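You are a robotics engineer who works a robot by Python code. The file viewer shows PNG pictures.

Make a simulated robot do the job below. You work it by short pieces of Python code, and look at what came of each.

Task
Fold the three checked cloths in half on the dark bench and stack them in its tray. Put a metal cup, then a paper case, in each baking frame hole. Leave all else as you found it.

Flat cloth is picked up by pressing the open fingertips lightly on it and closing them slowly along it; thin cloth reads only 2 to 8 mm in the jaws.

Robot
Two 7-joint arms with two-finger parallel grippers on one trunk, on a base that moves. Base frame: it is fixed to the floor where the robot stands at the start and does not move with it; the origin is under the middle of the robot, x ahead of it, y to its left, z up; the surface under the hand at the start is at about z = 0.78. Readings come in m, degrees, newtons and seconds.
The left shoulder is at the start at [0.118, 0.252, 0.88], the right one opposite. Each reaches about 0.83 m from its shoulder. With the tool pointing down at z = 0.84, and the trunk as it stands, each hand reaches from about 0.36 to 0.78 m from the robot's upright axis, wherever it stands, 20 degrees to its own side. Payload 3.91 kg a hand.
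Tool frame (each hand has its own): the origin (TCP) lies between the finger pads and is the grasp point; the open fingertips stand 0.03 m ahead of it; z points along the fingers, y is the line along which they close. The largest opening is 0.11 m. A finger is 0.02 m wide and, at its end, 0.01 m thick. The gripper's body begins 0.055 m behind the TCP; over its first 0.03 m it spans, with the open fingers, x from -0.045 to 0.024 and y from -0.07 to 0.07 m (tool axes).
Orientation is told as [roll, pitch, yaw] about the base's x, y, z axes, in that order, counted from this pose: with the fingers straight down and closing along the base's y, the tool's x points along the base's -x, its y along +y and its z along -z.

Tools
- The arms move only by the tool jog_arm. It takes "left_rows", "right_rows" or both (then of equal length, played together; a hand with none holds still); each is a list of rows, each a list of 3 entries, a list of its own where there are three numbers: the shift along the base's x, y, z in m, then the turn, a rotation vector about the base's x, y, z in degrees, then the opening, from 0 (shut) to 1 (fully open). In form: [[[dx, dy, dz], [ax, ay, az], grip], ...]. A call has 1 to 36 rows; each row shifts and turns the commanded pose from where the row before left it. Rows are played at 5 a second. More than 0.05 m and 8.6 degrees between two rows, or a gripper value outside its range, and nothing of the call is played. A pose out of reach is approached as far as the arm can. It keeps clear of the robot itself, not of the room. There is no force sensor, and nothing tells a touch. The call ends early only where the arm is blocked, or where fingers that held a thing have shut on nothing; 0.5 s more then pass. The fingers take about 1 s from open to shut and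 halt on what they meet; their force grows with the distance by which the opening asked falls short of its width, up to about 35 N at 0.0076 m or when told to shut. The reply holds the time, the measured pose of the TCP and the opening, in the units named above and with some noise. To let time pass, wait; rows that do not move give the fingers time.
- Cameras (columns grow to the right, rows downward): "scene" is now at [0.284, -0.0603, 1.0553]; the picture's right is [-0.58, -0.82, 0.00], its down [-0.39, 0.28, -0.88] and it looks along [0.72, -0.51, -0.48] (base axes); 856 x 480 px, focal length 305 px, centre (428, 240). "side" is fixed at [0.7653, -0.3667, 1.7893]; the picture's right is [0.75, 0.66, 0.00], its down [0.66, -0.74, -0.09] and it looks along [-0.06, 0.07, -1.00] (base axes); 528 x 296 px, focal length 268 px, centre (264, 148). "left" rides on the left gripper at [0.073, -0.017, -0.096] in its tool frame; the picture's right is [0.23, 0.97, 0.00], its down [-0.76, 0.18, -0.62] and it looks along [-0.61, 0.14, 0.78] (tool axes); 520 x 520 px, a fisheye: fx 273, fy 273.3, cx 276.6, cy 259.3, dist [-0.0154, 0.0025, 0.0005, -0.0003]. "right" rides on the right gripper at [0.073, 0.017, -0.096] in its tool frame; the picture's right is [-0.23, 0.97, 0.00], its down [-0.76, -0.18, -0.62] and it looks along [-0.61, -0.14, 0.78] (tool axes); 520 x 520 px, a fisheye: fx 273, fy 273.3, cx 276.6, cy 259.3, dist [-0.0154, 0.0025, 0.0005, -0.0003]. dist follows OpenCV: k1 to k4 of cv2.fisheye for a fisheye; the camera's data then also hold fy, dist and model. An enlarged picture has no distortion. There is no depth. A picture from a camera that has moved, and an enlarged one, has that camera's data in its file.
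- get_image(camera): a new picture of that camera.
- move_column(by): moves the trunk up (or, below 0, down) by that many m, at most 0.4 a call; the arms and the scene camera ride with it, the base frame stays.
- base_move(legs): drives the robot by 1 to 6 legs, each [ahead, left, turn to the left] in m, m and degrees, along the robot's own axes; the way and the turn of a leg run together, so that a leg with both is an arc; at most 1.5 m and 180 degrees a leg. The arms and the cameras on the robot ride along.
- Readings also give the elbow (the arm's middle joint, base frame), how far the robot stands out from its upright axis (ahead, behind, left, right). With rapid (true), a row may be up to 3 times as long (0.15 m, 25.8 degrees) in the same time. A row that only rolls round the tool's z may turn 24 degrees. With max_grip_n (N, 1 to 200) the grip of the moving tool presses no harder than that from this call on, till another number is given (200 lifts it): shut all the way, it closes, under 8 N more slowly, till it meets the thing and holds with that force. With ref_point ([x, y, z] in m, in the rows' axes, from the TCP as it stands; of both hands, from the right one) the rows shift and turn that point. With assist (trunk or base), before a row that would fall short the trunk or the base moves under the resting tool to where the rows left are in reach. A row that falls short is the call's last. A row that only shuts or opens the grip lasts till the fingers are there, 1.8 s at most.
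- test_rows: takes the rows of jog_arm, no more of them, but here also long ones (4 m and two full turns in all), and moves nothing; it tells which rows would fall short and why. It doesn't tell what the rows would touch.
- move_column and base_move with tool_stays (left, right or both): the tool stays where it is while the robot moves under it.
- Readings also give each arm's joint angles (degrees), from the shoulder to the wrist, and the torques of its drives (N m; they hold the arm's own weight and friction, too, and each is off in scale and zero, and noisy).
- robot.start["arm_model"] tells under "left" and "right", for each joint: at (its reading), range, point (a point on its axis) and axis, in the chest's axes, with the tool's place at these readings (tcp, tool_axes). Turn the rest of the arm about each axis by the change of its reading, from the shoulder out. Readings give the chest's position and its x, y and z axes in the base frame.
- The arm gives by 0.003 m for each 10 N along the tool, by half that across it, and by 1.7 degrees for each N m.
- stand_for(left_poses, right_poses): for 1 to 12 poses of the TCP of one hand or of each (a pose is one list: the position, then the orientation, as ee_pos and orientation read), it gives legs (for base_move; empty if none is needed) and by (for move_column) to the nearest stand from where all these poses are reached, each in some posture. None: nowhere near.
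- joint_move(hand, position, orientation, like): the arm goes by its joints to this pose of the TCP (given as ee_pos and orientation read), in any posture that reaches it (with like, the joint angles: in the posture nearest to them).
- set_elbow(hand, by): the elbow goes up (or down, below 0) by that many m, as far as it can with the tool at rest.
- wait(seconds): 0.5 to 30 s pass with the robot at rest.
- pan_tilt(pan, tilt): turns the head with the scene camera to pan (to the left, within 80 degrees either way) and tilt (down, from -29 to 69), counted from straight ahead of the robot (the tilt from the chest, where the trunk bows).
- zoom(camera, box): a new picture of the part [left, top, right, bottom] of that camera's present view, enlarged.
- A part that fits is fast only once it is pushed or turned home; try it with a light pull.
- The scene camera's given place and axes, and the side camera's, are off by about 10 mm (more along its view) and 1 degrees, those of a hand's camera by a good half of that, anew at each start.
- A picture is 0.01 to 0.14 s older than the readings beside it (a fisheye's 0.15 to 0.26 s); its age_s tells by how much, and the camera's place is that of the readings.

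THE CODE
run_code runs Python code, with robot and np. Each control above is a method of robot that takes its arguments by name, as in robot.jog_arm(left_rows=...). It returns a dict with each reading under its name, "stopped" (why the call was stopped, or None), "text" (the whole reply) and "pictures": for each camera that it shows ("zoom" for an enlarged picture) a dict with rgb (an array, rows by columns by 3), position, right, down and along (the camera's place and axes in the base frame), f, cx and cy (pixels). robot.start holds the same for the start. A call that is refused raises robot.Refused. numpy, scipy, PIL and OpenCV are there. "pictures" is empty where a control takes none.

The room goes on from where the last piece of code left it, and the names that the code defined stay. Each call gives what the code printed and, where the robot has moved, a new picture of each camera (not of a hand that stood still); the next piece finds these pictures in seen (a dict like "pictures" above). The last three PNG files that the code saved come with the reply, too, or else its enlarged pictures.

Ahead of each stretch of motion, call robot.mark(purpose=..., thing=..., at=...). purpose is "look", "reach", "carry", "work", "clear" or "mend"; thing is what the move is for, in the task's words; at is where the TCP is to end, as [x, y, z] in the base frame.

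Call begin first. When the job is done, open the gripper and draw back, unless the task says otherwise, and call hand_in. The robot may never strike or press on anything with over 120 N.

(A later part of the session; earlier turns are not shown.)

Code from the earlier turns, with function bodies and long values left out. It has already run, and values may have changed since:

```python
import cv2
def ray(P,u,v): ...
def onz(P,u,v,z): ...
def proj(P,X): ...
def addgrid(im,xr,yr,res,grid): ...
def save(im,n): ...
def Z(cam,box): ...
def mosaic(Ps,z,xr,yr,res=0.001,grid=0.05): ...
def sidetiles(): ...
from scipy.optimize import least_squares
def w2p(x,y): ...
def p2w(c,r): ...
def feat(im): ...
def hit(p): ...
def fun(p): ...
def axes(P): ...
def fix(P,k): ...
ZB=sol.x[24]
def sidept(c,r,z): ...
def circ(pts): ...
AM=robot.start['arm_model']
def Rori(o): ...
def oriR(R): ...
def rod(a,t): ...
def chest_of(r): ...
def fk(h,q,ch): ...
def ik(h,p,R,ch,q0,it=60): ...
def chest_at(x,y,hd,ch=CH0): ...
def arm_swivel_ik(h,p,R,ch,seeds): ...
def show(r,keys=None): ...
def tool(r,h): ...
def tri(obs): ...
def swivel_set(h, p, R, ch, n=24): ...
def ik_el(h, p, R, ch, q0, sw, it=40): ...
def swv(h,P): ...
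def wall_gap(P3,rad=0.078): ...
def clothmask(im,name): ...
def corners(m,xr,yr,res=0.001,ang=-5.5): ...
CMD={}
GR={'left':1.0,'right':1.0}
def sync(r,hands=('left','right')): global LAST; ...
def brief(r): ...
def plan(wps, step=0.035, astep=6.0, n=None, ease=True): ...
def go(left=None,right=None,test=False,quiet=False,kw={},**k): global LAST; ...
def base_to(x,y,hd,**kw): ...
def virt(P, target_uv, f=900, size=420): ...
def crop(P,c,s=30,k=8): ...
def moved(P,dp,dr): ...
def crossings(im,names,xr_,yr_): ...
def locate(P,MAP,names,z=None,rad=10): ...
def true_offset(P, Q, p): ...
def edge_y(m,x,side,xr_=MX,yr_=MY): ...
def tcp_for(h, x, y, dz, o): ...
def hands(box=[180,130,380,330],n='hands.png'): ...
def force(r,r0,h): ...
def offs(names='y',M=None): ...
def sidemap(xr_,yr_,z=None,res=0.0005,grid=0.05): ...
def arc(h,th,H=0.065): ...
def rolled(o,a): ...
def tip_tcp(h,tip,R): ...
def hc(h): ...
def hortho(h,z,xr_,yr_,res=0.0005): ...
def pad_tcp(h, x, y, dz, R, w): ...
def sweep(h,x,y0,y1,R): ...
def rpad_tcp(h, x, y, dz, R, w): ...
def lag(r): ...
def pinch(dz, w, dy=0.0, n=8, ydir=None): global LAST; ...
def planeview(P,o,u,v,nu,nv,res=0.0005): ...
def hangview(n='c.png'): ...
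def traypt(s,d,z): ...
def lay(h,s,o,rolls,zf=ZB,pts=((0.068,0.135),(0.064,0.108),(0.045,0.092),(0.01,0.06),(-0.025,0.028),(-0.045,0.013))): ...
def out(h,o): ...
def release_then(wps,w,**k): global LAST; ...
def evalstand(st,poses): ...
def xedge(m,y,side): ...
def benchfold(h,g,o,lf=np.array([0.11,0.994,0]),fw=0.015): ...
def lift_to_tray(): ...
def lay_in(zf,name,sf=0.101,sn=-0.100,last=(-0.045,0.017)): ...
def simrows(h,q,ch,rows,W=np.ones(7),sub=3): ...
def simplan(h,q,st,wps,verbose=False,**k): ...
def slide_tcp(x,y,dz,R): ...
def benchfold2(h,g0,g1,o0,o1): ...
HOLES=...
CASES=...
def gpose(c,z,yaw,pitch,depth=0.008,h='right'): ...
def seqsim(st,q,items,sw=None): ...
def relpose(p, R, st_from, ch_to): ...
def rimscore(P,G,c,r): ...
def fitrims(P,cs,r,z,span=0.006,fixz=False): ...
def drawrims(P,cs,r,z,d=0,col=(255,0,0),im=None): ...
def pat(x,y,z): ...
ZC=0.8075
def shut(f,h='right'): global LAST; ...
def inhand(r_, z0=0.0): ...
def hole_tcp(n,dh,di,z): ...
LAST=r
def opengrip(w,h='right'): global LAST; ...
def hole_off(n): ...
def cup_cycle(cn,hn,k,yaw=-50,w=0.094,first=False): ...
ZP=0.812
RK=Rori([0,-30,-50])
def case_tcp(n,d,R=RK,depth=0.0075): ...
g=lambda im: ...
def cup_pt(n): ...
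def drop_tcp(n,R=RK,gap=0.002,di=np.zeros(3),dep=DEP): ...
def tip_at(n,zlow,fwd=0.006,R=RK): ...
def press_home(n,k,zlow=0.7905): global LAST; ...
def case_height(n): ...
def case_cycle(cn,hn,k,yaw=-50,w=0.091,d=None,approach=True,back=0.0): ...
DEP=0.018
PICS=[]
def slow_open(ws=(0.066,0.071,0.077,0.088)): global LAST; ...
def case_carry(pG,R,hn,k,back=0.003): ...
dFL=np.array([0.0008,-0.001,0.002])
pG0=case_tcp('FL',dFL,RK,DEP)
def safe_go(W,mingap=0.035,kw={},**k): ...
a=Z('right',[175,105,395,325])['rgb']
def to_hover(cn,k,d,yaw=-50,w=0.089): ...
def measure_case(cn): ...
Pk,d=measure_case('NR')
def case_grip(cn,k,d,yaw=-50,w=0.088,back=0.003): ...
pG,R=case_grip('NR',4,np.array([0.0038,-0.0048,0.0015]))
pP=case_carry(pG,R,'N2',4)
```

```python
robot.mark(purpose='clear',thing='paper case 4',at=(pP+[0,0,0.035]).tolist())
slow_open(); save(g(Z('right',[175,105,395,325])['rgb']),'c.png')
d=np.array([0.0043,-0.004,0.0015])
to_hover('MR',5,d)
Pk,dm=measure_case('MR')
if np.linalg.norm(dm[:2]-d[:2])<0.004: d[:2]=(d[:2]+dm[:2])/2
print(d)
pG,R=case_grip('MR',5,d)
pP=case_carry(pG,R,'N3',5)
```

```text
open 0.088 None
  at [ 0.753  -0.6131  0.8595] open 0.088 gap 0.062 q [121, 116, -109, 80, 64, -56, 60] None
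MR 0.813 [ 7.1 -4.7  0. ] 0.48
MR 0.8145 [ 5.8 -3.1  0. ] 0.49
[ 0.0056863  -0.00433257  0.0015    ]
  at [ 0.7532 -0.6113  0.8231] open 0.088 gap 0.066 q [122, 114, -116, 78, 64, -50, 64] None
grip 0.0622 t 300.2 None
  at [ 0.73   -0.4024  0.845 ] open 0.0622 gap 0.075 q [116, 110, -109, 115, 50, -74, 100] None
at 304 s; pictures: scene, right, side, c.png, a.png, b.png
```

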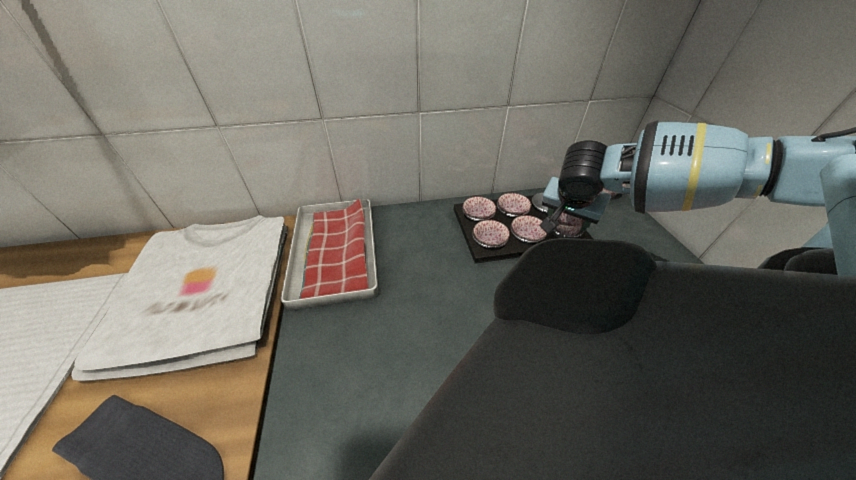

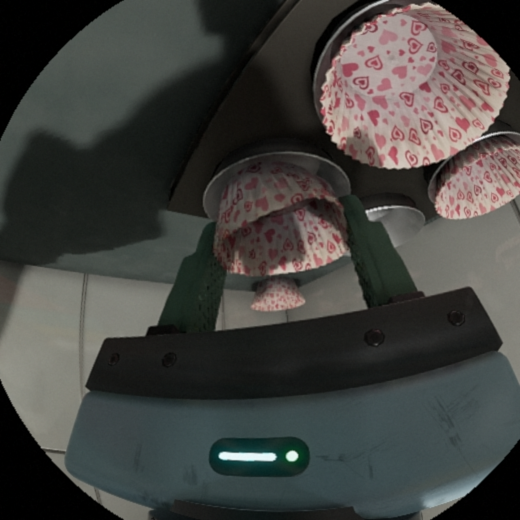

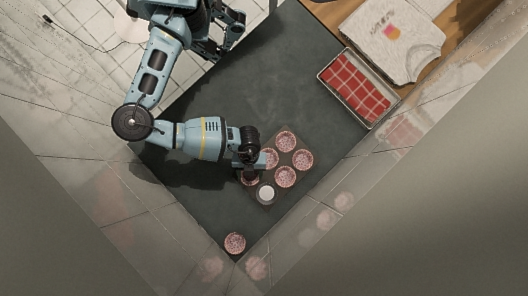

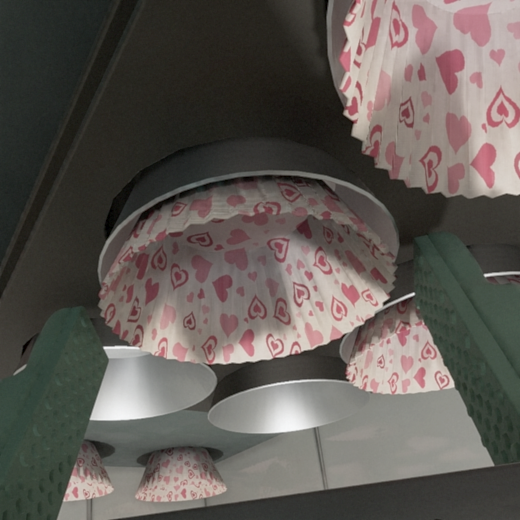

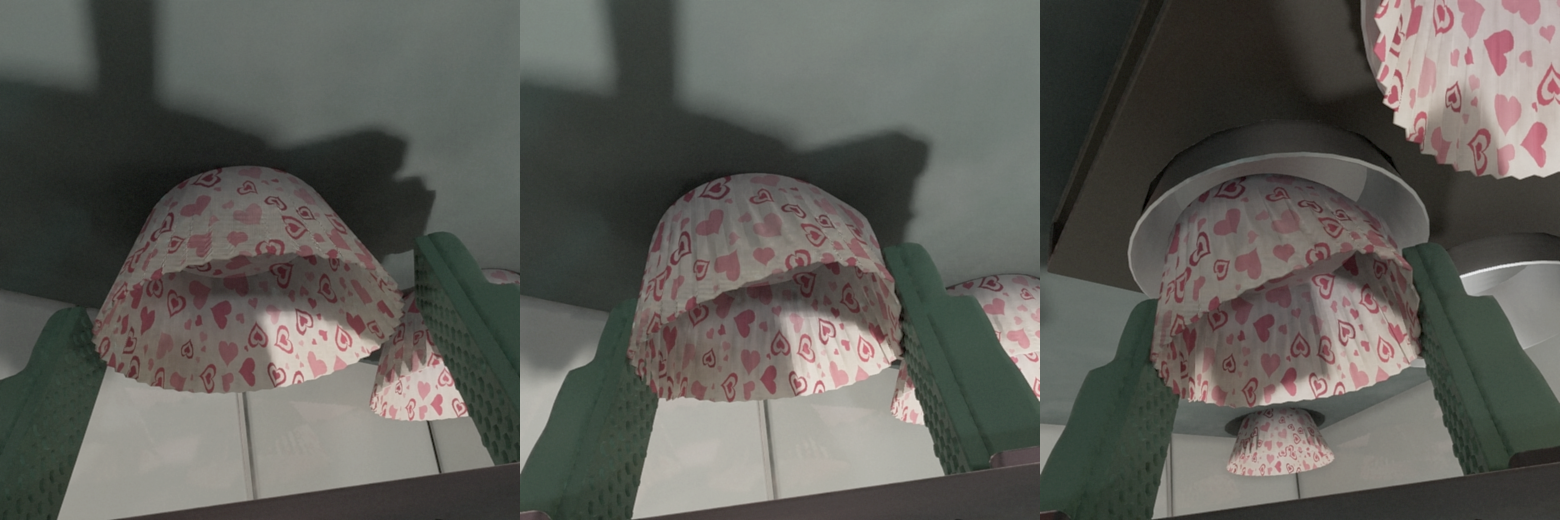

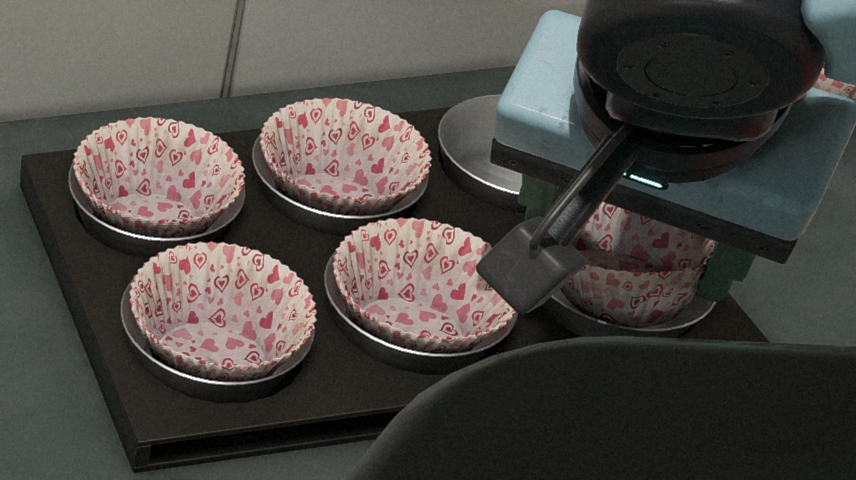

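```python
import inspect
print(pP, CASES, HOLES)
robot.mark(purpose='clear',thing='paper case 5',at=[float(v) for v in pP])
slow_open()
```

```text
[ 0.73041491 -0.4028056   0.84493076] {'FL': (0.851, -0.5275), 'FR': (0.8525, -0.6225), 'ML': (0.755, -0.52), 'MR': (0.7535, -0.6135), 'NL': (0.6586000000000001, -0.5115), 'NR': (0.661, -0.606)} {'F1': (0.8366, -0.2371), 'F2': (0.829, -0.3264), 'F3': (0.8218, -0.4157), 'N1': (0.7473, -0.2295), 'N2': (0.7397, -0.3188), 'N3': (0.7325, -0.408)}
open 0.0876 None
at 306 s; pictures: scene, right, side
```

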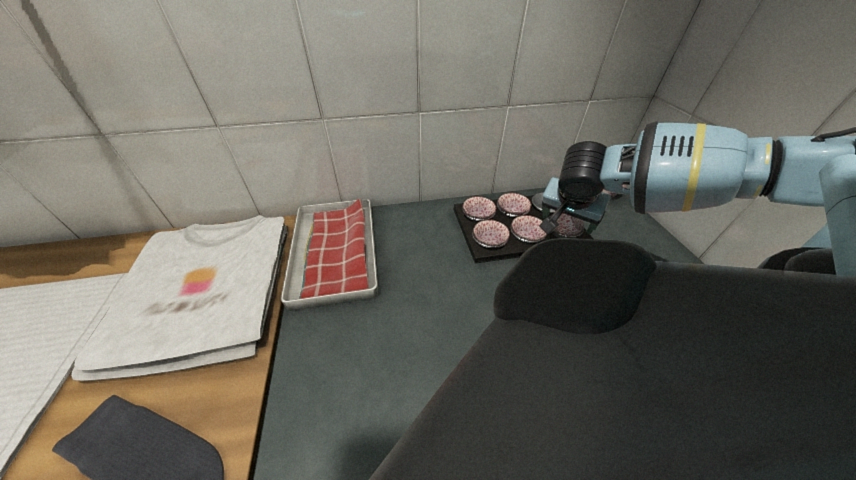

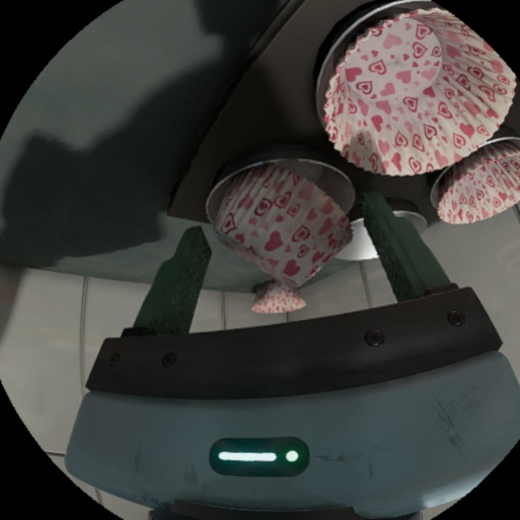

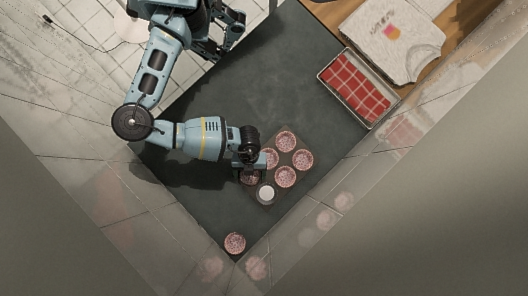

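```python
save(g(Z('right',[175,105,395,325])['rgb']),'a.png'); save(g(Z('scene',[500,185,610,255])['rgb']),'b.png'); save(g(Z('side',[225,140,305,215])['rgb']),'c.png')
```

```text
at 306 s; pictures: a.png, b.png, c.png
```

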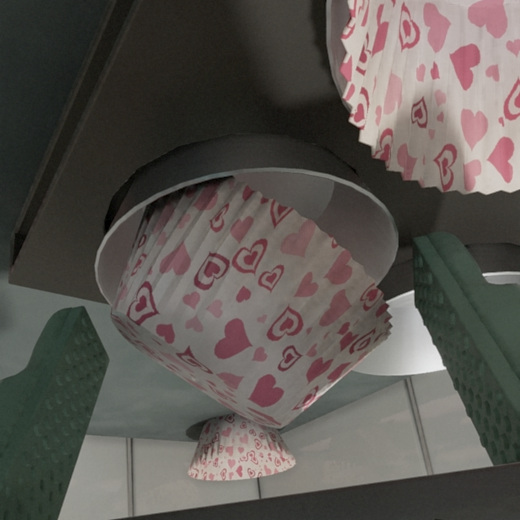

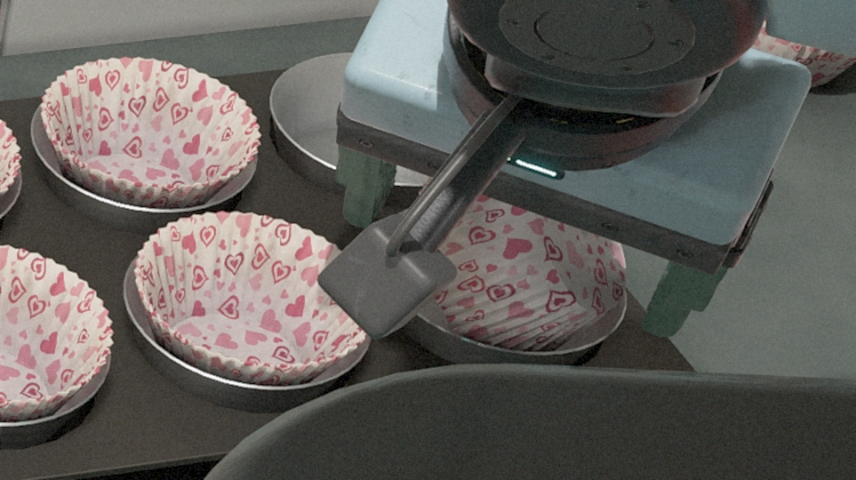

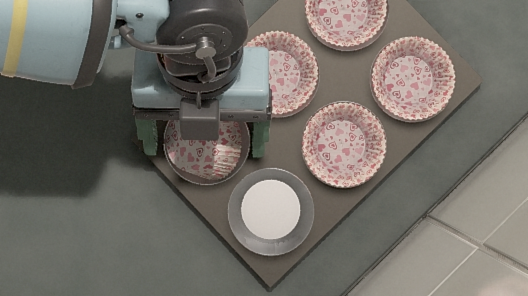

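```python
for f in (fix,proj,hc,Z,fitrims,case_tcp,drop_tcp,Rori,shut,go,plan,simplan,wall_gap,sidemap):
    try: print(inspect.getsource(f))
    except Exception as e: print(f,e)
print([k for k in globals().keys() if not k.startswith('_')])
PR=fix(Z('right',[195,135,375,315]),'right'); save(g(PR['rgb']),'a.png')
PS=Z('scene',[545,205,595,245]); save(g(PS['rgb']),'b.png')
PD=Z('side',[235,160,275,190]); save(g(PD['rgb']),'c.png')
```

```text
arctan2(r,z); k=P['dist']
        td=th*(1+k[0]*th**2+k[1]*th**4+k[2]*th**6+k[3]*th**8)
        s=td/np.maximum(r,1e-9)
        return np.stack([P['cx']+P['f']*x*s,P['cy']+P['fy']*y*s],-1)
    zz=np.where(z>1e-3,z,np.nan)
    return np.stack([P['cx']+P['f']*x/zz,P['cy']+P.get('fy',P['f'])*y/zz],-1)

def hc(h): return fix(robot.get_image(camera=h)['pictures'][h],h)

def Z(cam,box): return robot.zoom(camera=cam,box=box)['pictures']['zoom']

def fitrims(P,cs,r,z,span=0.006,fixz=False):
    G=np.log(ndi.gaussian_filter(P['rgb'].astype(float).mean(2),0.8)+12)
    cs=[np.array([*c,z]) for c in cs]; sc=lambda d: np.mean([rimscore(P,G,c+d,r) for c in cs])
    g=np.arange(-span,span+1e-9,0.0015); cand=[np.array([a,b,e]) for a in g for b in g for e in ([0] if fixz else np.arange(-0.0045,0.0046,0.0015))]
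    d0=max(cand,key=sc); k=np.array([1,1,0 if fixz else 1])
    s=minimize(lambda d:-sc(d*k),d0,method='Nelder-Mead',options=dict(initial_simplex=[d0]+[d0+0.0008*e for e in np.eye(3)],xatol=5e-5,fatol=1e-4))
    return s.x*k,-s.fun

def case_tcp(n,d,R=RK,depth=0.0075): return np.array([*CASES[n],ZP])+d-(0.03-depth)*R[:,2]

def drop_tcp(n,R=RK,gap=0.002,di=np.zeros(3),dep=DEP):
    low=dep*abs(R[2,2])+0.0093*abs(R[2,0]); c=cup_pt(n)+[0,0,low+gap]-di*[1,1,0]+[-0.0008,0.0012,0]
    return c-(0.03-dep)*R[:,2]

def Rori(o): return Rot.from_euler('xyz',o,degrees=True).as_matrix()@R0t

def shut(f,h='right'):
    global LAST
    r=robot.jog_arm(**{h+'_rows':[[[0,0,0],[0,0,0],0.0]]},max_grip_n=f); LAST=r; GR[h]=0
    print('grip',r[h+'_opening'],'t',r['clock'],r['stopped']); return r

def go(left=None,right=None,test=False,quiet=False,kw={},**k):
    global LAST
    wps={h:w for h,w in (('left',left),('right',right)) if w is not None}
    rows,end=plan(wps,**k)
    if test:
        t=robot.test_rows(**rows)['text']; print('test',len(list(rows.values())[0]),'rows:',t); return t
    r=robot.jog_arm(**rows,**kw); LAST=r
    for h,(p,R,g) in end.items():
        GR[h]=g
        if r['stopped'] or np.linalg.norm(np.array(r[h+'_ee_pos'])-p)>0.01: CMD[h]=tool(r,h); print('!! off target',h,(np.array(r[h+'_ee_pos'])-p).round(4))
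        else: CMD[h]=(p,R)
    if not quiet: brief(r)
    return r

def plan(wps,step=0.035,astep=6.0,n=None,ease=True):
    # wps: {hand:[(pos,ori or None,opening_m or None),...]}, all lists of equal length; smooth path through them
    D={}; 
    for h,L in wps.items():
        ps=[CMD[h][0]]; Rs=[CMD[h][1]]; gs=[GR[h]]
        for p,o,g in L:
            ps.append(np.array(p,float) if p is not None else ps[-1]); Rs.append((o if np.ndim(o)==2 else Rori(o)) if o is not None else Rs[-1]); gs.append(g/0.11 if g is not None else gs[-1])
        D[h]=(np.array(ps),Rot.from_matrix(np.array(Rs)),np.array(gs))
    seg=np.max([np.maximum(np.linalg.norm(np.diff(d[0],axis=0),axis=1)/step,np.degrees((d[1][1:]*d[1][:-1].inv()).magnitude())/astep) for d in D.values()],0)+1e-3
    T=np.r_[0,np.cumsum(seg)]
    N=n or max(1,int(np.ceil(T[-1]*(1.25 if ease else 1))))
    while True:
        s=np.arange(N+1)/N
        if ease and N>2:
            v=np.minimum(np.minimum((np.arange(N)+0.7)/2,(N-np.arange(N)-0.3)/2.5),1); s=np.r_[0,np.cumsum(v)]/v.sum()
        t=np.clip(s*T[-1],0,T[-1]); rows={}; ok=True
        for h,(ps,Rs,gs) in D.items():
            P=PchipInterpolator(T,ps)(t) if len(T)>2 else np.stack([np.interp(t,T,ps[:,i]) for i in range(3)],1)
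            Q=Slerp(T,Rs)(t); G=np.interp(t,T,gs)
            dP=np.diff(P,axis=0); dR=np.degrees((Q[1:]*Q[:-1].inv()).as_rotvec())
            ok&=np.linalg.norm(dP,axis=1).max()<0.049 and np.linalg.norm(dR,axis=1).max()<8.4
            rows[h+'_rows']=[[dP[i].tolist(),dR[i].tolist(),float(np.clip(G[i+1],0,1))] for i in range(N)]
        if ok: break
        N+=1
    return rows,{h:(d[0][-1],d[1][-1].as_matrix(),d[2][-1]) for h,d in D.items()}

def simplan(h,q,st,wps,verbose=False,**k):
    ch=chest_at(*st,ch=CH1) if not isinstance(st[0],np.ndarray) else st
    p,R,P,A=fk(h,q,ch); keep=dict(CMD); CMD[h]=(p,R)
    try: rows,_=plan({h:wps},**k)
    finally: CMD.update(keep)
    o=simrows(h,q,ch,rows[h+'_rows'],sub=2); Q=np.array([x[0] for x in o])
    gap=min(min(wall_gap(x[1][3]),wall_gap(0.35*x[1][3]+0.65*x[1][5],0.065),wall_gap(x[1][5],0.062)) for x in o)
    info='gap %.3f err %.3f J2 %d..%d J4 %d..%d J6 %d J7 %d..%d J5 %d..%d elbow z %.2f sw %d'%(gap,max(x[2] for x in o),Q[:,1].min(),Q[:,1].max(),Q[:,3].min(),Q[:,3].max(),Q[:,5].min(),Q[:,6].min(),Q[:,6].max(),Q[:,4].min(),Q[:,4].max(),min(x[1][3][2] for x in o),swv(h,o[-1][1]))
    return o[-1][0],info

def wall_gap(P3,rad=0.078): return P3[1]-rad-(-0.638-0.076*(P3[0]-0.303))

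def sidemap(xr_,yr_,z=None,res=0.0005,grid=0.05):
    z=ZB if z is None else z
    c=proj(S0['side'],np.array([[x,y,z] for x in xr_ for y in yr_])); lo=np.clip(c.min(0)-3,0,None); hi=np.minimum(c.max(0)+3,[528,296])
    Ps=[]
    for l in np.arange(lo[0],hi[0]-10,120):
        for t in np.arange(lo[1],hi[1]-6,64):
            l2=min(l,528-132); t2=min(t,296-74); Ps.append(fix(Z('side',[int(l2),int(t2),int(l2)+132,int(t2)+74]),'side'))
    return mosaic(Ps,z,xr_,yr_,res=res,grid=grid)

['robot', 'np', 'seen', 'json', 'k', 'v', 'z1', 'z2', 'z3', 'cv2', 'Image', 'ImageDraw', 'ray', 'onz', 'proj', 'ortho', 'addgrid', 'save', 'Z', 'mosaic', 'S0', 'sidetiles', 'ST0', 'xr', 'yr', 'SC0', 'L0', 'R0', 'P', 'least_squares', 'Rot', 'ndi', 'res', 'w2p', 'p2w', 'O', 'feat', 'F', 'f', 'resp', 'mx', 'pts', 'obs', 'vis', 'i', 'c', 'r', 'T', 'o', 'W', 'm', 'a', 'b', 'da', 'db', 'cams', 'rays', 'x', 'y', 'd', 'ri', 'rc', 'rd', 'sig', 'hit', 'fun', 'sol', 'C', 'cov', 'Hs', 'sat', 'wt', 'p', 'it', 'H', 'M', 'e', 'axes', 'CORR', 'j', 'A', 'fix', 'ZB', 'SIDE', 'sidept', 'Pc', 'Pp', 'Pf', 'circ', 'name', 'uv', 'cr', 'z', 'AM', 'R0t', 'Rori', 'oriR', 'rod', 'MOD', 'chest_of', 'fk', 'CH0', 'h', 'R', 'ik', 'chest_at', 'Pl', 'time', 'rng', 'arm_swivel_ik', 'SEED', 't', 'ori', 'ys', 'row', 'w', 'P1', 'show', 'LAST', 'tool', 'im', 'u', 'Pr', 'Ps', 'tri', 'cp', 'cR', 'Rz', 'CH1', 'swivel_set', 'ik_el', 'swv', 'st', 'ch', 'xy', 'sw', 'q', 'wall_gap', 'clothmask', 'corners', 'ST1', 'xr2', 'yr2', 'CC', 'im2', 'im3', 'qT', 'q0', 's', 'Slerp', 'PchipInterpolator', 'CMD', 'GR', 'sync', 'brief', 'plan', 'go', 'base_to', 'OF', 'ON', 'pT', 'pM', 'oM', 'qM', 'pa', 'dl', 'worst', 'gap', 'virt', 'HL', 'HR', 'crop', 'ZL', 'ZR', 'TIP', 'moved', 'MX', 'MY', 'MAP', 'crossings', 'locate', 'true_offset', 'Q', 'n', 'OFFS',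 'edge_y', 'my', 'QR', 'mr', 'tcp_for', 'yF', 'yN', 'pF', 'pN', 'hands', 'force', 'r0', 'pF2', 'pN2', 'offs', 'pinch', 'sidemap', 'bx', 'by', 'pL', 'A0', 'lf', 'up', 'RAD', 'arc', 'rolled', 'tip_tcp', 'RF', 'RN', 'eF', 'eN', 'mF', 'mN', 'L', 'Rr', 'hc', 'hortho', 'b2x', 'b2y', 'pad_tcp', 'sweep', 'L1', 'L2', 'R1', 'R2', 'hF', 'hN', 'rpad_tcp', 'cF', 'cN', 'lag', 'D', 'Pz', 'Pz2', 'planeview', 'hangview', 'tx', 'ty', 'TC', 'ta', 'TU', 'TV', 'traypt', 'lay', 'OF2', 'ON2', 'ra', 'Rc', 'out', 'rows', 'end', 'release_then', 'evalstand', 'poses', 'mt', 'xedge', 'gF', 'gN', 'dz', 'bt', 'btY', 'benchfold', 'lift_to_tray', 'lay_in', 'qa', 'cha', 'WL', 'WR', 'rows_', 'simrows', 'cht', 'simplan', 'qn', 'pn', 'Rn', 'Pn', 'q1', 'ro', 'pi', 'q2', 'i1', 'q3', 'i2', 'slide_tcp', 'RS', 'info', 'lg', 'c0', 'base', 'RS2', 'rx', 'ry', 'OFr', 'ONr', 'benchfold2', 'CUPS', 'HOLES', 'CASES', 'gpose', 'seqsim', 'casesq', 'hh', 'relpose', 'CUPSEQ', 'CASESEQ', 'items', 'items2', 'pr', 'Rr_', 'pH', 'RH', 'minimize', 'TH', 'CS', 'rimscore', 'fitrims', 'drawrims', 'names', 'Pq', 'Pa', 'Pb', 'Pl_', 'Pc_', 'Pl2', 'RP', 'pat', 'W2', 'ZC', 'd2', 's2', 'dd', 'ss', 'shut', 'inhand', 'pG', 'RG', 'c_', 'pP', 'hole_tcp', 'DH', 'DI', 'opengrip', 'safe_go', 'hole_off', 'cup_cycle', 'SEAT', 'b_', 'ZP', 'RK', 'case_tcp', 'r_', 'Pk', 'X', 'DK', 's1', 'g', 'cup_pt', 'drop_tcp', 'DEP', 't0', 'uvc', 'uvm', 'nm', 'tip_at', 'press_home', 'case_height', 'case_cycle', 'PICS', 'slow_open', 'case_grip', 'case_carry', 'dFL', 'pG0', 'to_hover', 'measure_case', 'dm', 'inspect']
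at 306 s; pictures: a.png, b.png, c.png
```

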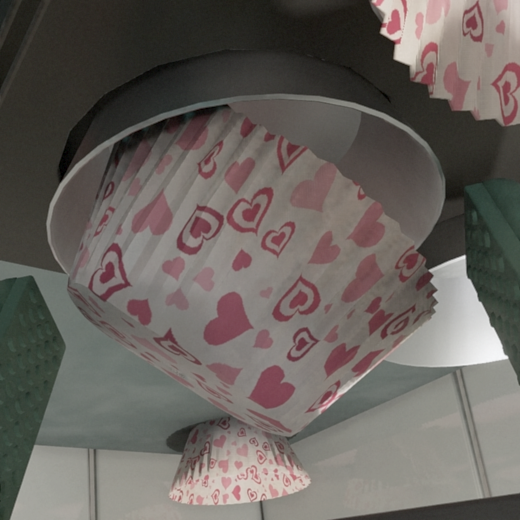

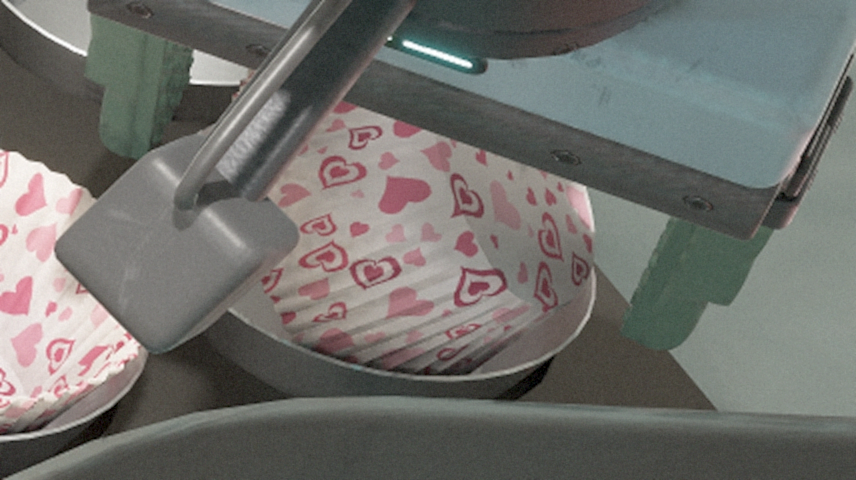

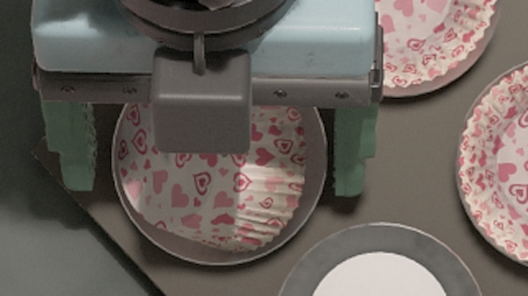

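```python
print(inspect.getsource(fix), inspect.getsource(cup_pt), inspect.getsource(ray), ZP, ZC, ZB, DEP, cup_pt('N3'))
PDf=fix(PD,'side')
try: PSf=fix(PS,'scene')
except Exception as e: print(e); PSf=PS
def basis(a):
    e1=np.cross(a,[0.3,0.5,0.81]); e1/=np.linalg.norm(e1); return e1,np.cross(a,e1)
def ring(c,a,r,n=360):
    e1,e2=basis(a); t=np.linspace(0,2*np.pi,n); return c+r*(np.cos(t)[:,None]*e1+np.sin(t)[:,None]*e2)
def axis_of(th,ph): return np.array([np.sin(th)*np.cos(ph),np.sin(th)*np.sin(ph),np.cos(th)])
def dcurve(P,C3,pts):
    U=proj(P,C3); out=[]
    for p in pts:
        A_=U[:-1]; B_=U[1:]; t=np.clip(((p-A_)*(B_-A_)).sum(1)/((B_-A_)**2).sum(1),0,1); out.append(np.linalg.norm(A_+t[:,None]*(B_-A_)-p,axis=1).min())
    return np.array(out)*np.linalg.norm(C3.mean(0)-np.array(P['position']))/P['f']*1000
OBS=[(PR,'f',[(68,283),(100,298),(140,322),(180,352),(230,392),(280,424),(292,433),(120,335),(180,381),(240,420)],1,0),
     (PR,'r',[(232,108),(270,133),(300,148),(340,172),(380,205),(410,240),(430,275),(437,300)],1,0),
     (PSf,'f',[(445,140),(460,190),(480,245),(505,285),(540,308),(570,305),(592,270),(594,220)],0.6,1),
     (PDf,'f',[(240,160),(238,195),(215,228),(160,218),(127,192),(117,160)],0.4,2),
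     (PDf,'r',[(305,150),(303,190),(290,220),(265,245),(235,250)],0.5,2)]
cupc=cup_pt('N3')
CUPOBS=[(PR,[(48,215),(80,160),(150,120),(270,97),(370,110),(430,150),(446,195),(430,235),(60,265)],1,0),
        (PSf,[(215,305),(260,340),(330,366),(430,380),(520,367),(575,335),(596,290)],0.6,1),
        (PDf,[(112,150),(125,215),(170,255),(225,266),(285,243),(320,200),(327,150)],0.6,2)]
def resid(x):
    c=x[:3]; a=axis_of(x[3],x[4]); rf,hh_,rr=x[5:8]; off={0:np.zeros(2),1:x[8:10],2:x[10:12]}; cc=x[12:15]; rc_=x[15]
    o=[]
    for P,k,pts,w,j in OBS:
        C3=ring(c,a,rf) if k=='f' else ring(c+hh_*a,a,rr)
        o+=list(w*dcurve(P,C3,np.array(pts,float)+off[j]))
    for P,pts,w,j in CUPOBS: o+=list(w*dcurve(P,ring(cc,np.array([0,0,1.]),rc_),np.array(pts,float)+off[j]))
    o+=[(rr-0.0378)*2000,(hh_-0.033)*500,(rf-0.025)*200,(cc[2]-cupc[2])*1000]
    return np.array(o)
best=None
for th in (2.2,2.6):
    for ph in (0,0.7,1.4):
        a=axis_of(th,ph); x0=np.r_[cupc+[0,0,0.008]-0.015*a,th,ph,0.025,0.033,0.0378,0,0,0,0,cupc,0.04]
        s=least_squares(resid,x0,x_scale=[1e-3]*3+[0.03,0.03]+[1e-3]*3+[5]*4+[1e-3]*4,loss='soft_l1')
        print(round(s.cost,2),s.x[:3].round(4),np.degrees(s.x[3:5]).round(1),s.x[5:8].round(4),s.x[8:12].round(0),s.x[12:].round(4))
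        if best is None or s.cost<best.cost: best=s
XF=best.x
def drawcase(P,c,a,rf,hh_,rr,off=(0,0)):
    im=np.ascontiguousarray(g(P['rgb'])).copy()
    for C3,col in ((ring(c,a,rf),(0,255,0)),(ring(c+hh_*a,a,rr),(0,0,255))):
        cv2.polylines(im,[(proj(P,C3)-off).astype(np.int32)],True,col,1)
    return im
a=axis_of(*XF[3:5])
save(drawcase(PR,XF[:3],a,*XF[5:8]),'a.png'); save(drawcase(PSf,XF[:3],a,*XF[5:8],off=XF[8:10]),'b.png'); save(drawcase(PDf,XF[:3],a,*XF[5:8],off=XF[10:12]),'c.png')
```

```text
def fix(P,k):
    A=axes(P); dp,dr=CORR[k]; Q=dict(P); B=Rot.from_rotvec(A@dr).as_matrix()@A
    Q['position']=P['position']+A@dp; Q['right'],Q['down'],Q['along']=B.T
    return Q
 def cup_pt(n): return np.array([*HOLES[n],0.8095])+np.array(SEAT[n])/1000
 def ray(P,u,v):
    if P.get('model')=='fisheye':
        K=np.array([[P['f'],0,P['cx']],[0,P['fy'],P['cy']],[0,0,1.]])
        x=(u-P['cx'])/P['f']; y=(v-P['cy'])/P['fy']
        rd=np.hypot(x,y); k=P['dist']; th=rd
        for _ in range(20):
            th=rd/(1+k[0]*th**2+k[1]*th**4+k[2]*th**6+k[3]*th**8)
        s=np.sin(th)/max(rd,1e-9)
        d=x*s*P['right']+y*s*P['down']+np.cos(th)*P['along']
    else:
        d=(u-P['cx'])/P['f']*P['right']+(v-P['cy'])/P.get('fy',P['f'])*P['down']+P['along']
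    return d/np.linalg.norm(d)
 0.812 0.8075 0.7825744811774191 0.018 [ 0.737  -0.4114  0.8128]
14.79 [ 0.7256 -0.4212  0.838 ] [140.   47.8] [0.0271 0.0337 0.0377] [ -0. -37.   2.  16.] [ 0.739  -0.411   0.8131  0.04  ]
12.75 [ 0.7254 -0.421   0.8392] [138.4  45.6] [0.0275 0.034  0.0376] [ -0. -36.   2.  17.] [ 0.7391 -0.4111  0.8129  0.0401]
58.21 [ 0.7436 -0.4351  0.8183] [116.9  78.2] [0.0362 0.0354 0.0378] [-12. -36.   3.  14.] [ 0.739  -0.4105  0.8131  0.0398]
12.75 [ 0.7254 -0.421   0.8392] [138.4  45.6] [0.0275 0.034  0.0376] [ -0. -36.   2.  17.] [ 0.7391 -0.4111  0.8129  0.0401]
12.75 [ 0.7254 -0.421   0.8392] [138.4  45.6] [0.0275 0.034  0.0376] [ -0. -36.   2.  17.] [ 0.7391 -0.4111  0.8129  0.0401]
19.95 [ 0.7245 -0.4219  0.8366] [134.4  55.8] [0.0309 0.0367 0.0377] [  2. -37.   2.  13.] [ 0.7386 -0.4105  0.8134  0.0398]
at 306 s; pictures: a.png, b.png, c.png
```

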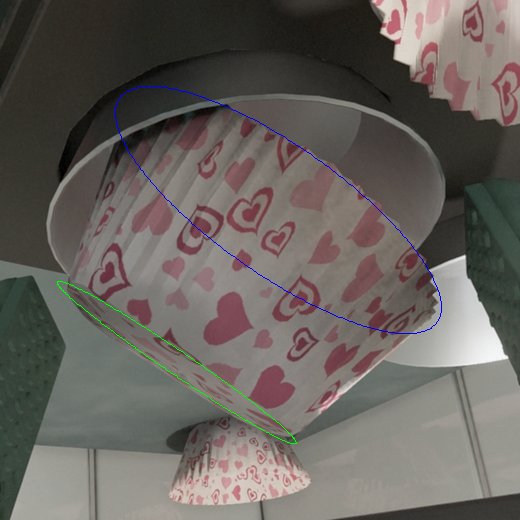

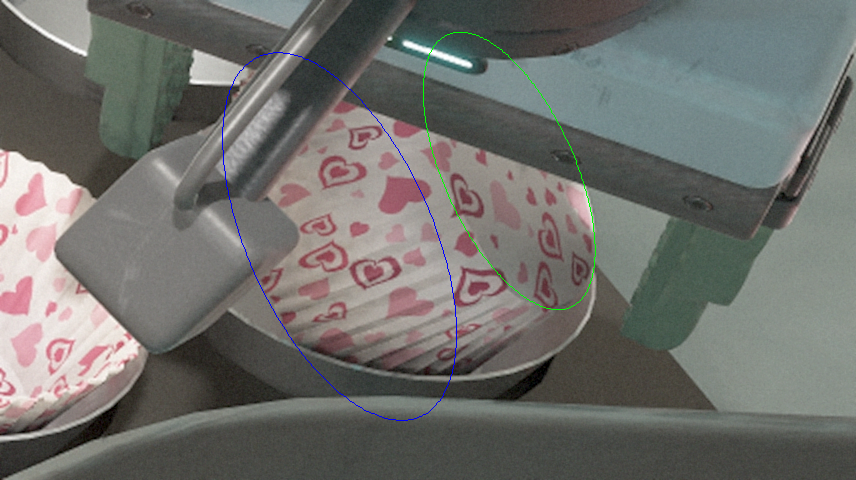

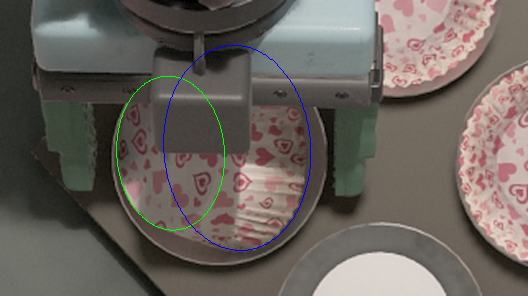

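```python
print(AM['right'] if 'right' in AM else AM)
print(LAST['right_joint angles'], LAST['right_elbow'], CMD['right'][0])
p,R,P,A=fk('right',LAST['right_joint angles'],chest_of(LAST)); print(np.round(P,3), p.round(3), np.linalg.norm(P[5]-p))
```

```text
{'at': [73.72, 131.17, 5.85, 116.72, 142.67, -105.21, 24.62], 'range': [[-66.0, 170.0], [-23.0, 147.0], [-147.0, 147.0], [2.0, 144.0], [-164.0, 164.0], [-115.0, 115.0], [-172.0, 172.0]], 'point': [[0.02, -0.182, 0.0], [0.02, -0.252, 0.0], [-0.0431, -0.3272, 0.0184], [-0.1841, -0.5005, 0.0907], [-0.1523, -0.4806, 0.1864], [-0.0547, -0.3974, 0.3513], [-0.0175, -0.3971, 0.3108]], 'axis': [[0.0, -1.0, 0.0], [-0.2804, 0.0, -0.9599], [-0.6319, -0.7528, 0.1846], [-0.7474, 0.6548, 0.1121], [0.4674, 0.3984, 0.7892], [0.308, -0.9101, 0.2771], [0.6771, 0.0051, -0.7359]], 'slides': [False, False, False, False, False, False, False], 'tcp': [0.0739, -0.3964, 0.2114], 'tool_axes': [[-0.7359, 0.0026, -0.677], [-0.0015, 1.0, 0.0055], [0.6771, 0.0051, -0.7359]]}
[116.2, 110.4, -108.6, 114.7, 50.3, -74.0, 100.3] [0.43, -0.4949, 1.1132] [ 0.73041491 -0.4028056   0.84493076]
[[ 0.278 -0.123  1.119]
 [ 0.319 -0.18   1.119]
 [ 0.344 -0.277  1.12 ]
 [ 0.429 -0.495  1.113]
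 [ 0.518 -0.458  1.077]
 [ 0.669 -0.33   1.009]
 [ 0.686 -0.351  0.962]] [ 0.73  -0.403  0.845] 0.1900300116310277
at 306 s; pictures: none, as the robot has not moved
```

```python
cF_=XF[:3].copy(); aF=axis_of(*XF[3:5]); azF=np.degrees(XF[4]); CUPN3=XF[12:15].copy()
def mend_poses(gp,gq,psi,s=0.012,d=0.009,az=None):
    az=azF if az is None else az
    R1_=Rori([0,gp,az]); cc=cF_+s*aF; p1=cc-(0.03-d)*R1_[:,2]
    R2_=Rori([0,-gq,psi]); a2=R2_@R1_.T@aF
    f=np.array([np.cos(np.radians(psi)),np.sin(np.radians(psi)),0])
    low=d*abs(R2_[2,2])+0.0093*abs(R2_[2,0]); c2=np.r_[CUPN3[:2],0.813+0.002+low]+0.004*f; p2=c2-(0.03-d)*R2_[:,2]
    return p1,R1_,p2,R2_,a2
c=CMD['right'][0]
for gp in (30,36,42,48):
    p1,R1_,p2,R2_,a2=mend_poses(gp,60,0)
    W=[(c+[0,0,0.03],None,None),(c+[0.005,0,0.06],Rori([0,-20,-35]),None),(p1-0.045*R1_[:,2]+[0,0,0.015],R1_,0.09),(p1,R1_,0.09)]
    q1,info=simplan('right',LAST['right_joint angles'],chest_of(LAST),W)
    print(gp,R1_[:,2].round(2),p1.round(3),info,q1.round(0),'wrist',fk('right',q1,chest_of(LAST))[2][5].round(3))
    rows,_=plan({'right':W},step=0.03); print('   ',len(rows['right_rows']),robot.test_rows(**rows)['text'][:400])
    for gq,psi in ((60,20),(60,0),(60,-25),(60,-50),(66,0)):
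        p1,R1_,p2,R2_,a2=mend_poses(gp,gq,psi)
        W2=[(p1+[0,0,0.045],R1_,0),(p2+[0,0,0.04],R2_,0),(p2,R2_,0)]
        q2,info=simplan('right',q1,chest_of(LAST),W2)
        print('      ',gq,psi,'resid %.0f'%np.degrees(np.arccos(a2[2])),info,q2.round(0))
```

```text
30 [-0.35 -0.36 -0.87] [ 0.738 -0.408  0.848] gap 0.066 err 0.000 J2 89..114 J4 81..116 J6 -109 J7 -19..98 J5 51..84 elbow z 1.11 sw 104 [ 108.   91.  -99.   82.   83. -100.  -19.] wrist [ 0.805 -0.34   1.013]
    27 every row is in reach
       60 20 resid 48 gap 0.050 err 0.000 J2 91..143 J4 82..111 J6 -106 J7 -31..-11 J5 81..91 elbow z 0.99 sw 82 [ 146.  143. -124.  107.   91.  -25.  -31.]
       60 0 resid 48 gap 0.049 err 0.000 J2 91..146 J4 82..121 J6 -106 J7 -19..33 J5 30..82 elbow z 0.97 sw 77 [ 149.  146. -128.  118.   30.  -31.   33.]
       60 -25 resid 48 gap 0.052 err 0.000 J2 91..130 J4 82..127 J6 -106 J7 -19..89 J5 -1..82 elbow z 1.02 sw 92 [ 141.  130. -137.  124.   -2.  -60.   90.]
       60 -50 resid 48 gap 0.069 err 0.000 J2 91..113 J4 82..124 J6 -106 J7 -19..126 J5 14..82 elbow z 1.10 sw 113 [ 116.  102. -125.  121.   14.  -89.  126.]
       66 0 resid 42 gap 0.049 err 0.000 J2 91..147 J4 82..121 J6 -106 J7 -19..45 J5 16..82 elbow z 0.97 sw 80 [ 149.  147. -131.  117.   16.  -23.   45.]
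36 [-0.41 -0.42 -0.81] [ 0.74  -0.406  0.847] gap 0.066 err 0.000 J2 85..114 J4 77..116 J6 -112 J7 -19..98 J5 51..84 elbow z 1.11 sw 106 [ 107.   87.  -99.   79.   82. -104.  -19.] wrist [ 0.818 -0.327  1.001]
    28 every row is in reach
       60 20 resid 42 gap 0.050 err 0.000 J2 87..143 J4 79..111 J6 -110 J7 -31..-10 J5 80..91 elbow z 0.99 sw 82 [ 146.  143. -124.  107.   91.  -25.  -31.]
       60 0 resid 42 gap 0.049 err 0.000 J2 87..145 J4 79..121 J6 -110 J7 -19..34 J5 30..81 elbow z 0.97 sw 78 [ 149.  146. -128.  118.   30.  -30.   34.]
       60 -25 resid 42 gap 0.052 err 0.000 J2 87..129 J4 79..127 J6 -110 J7 -19..91 J5 -2..81 elbow z 1.03 sw 93 [ 140.  129. -136.  124.   -2.  -60.   91.]
       60 -50 resid 42 gap 0.071 err 0.000 J2 87..112 J4 79..124 J6 -110 J7 -19..126 J5 14..81 elbow z 1.11 sw 113 [ 115.  102. -124.  121.   14.  -88.  127.]
       66 0 resid 36 gap 0.049 err 0.000 J2 87..147 J4 79..121 J6 -110 J7 -19..45 J5 16..81 elbow z 0.97 sw 80 [ 149.  147. -131.  117.   16.  -23.   45.]
42 [-0.47 -0.48 -0.74] [ 0.741 -0.405  0.846] gap 0.066 err 0.000 J2 80..114 J4 72..116 J6 -114 J7 -20..98 J5 51..84 elbow z 1.10 sw 109 [ 113.   83. -109.   75.   82. -107.  -19.] wrist [ 0.83  -0.315  0.987]
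    28 every row is in reach
       60 20 resid 36 gap 0.054 err 0.000 J2 84..146 J4 75..111 J6 -113 J7 -31..-9 J5 79..87 elbow z 0.96 sw 74 [ 152.  146. -122.  107.   87.  -31.  -31.]
       60 0 resid 36 gap 0.053 err 0.000 J2 84..146 J4 75..121 J6 -113 J7 -20..30 J5 31..81 elbow z 0.96 sw 75 [ 151.  147. -127.  118.   32.  -31.   30.]
       60 -25 resid 36 gap 0.055 err 0.000 J2 84..133 J4 75..127 J6 -113 J7 -20..84 J5 -1..81 elbow z 1.00 sw 86 [ 146.  133. -137.  124.   -1.  -60.   84.]
       60 -50 resid 36 gap 0.072 err 0.000 J2 83..112 J4 75..124 J6 -113 J7 -20..124 J5 13..81 elbow z 1.09 sw 110 [ 124.  104. -131.  121.   13.  -89.  124.]
       66 0 resid 30 gap 0.053 err 0.000 J2 84..147 J4 75..121 J6 -113 J7 -20..45 J5 16..81 elbow z 0.97 sw 80 [ 149.  147. -131.  117.   16.  -23.   45.]
48 [-0.52 -0.53 -0.67] [ 0.742 -0.404  0.844] gap 0.066 err 0.000 J2 75..114 J4 68..116 J6 -115 J7 -21..98 J5 51..84 elbow z 1.11 sw 115 [ 120.   79. -121.   71.   84. -108.  -20.] wrist [ 0.841 -0.303  0.971]
    29 every row is in reach
       60 20 resid 30 gap 0.065 err 0.000 J2 79..146 J4 71..111 J6 -114 J7 -31..-10 J5 73..86 elbow z 0.95 sw 72 [ 153.  147. -122.  107.   86.  -33.  -32.]
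       60 0 resid 30 gap 0.063 err 0.000 J2 79..147 J4 71..121 J6 -114 J7 -20..30 J5 31..83 elbow z 0.96 sw 75 [ 151.  147. -127.  118.   32.  -31.   30.]
       60 -25 resid 30 gap 0.062 err 0.000 J2 79..140 J4 71..127 J6 -114 J7 -20..71 J5 0..83 elbow z 0.95 sw 74 [ 156.  141. -138.  124.   -0.  -60.   71.]
       60 -50 resid 30 gap 0.073 err 0.000 J2 79..114 J4 71..124 J6 -114 J7 -20..117 J5 9..83 elbow z 1.06 sw 102 [ 140.  109. -142.  121.   10.  -90.  117.]
       66 0 resid 24 gap 0.063 err 0.000 J2 79..147 J4 71..121 J6 -114 J7 -20..45 J5 16..83 elbow z 0.95 sw 80 [ 149.  147. -131.  117.   16.  -23.   45.]
at 306 s; pictures: scene, side
```

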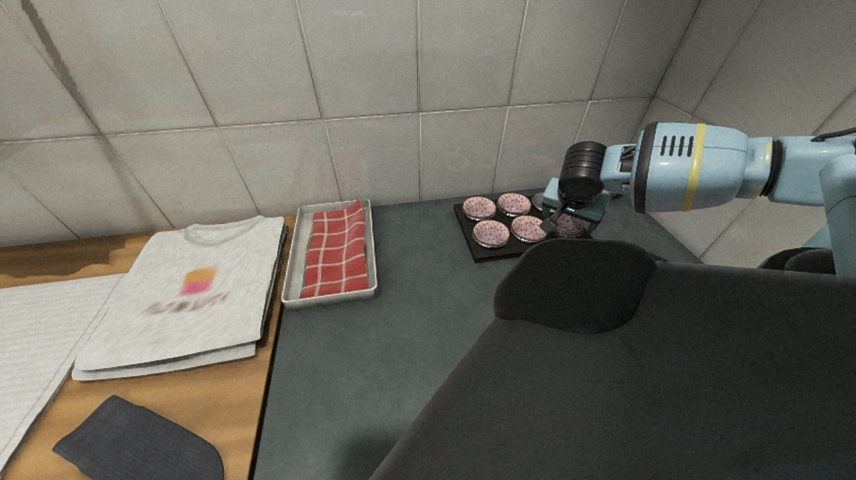

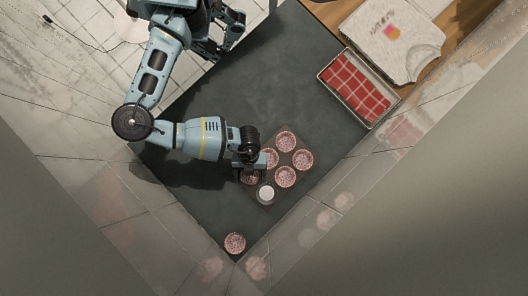

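```python
p1,R1_,p2,R2_,a2=mend_poses(45,62,-35)
c=CMD['right'][0]
robot.mark(purpose='mend',thing='paper case 5, turned over in its cup',at=p1.tolist())
W=[(c+[0,0,0.035],None,None),(c+[0.006,0.003,0.062],Rori([0,-24,-42]),None),(p1-0.065*R1_[:,2]+[0,0,0.012],Rori([0,39,azF-5]),0.095),(p1-0.048*R1_[:,2],R1_,0.095)]
safe_go(W,step=0.03,kw=dict(max_grip_n=200))
P=hc('right'); u=proj(P,cF_+0.017*aF); print(u)
PR2=fix(Z('right',[int(u[0]-100),int(u[1]-100),int(u[0]+100),int(u[1]+100)]),'right')
save(drawcase(PR2,cF_,aF,*XF[5:8]),'a.png'); save(g(PR2['rgb']),'b.png'); save(g(Z('scene',[500,175,610,255])['rgb']),'c.png')
```

```text
at [ 0.7645 -0.38    0.8786] open 0.0935 gap 0.196 q [111, 78, -102, 69, 80, -115, -21] None
[280.54299212 200.37616526]
at 312 s; pictures: scene, right, side, a.png, b.png, c.png
```

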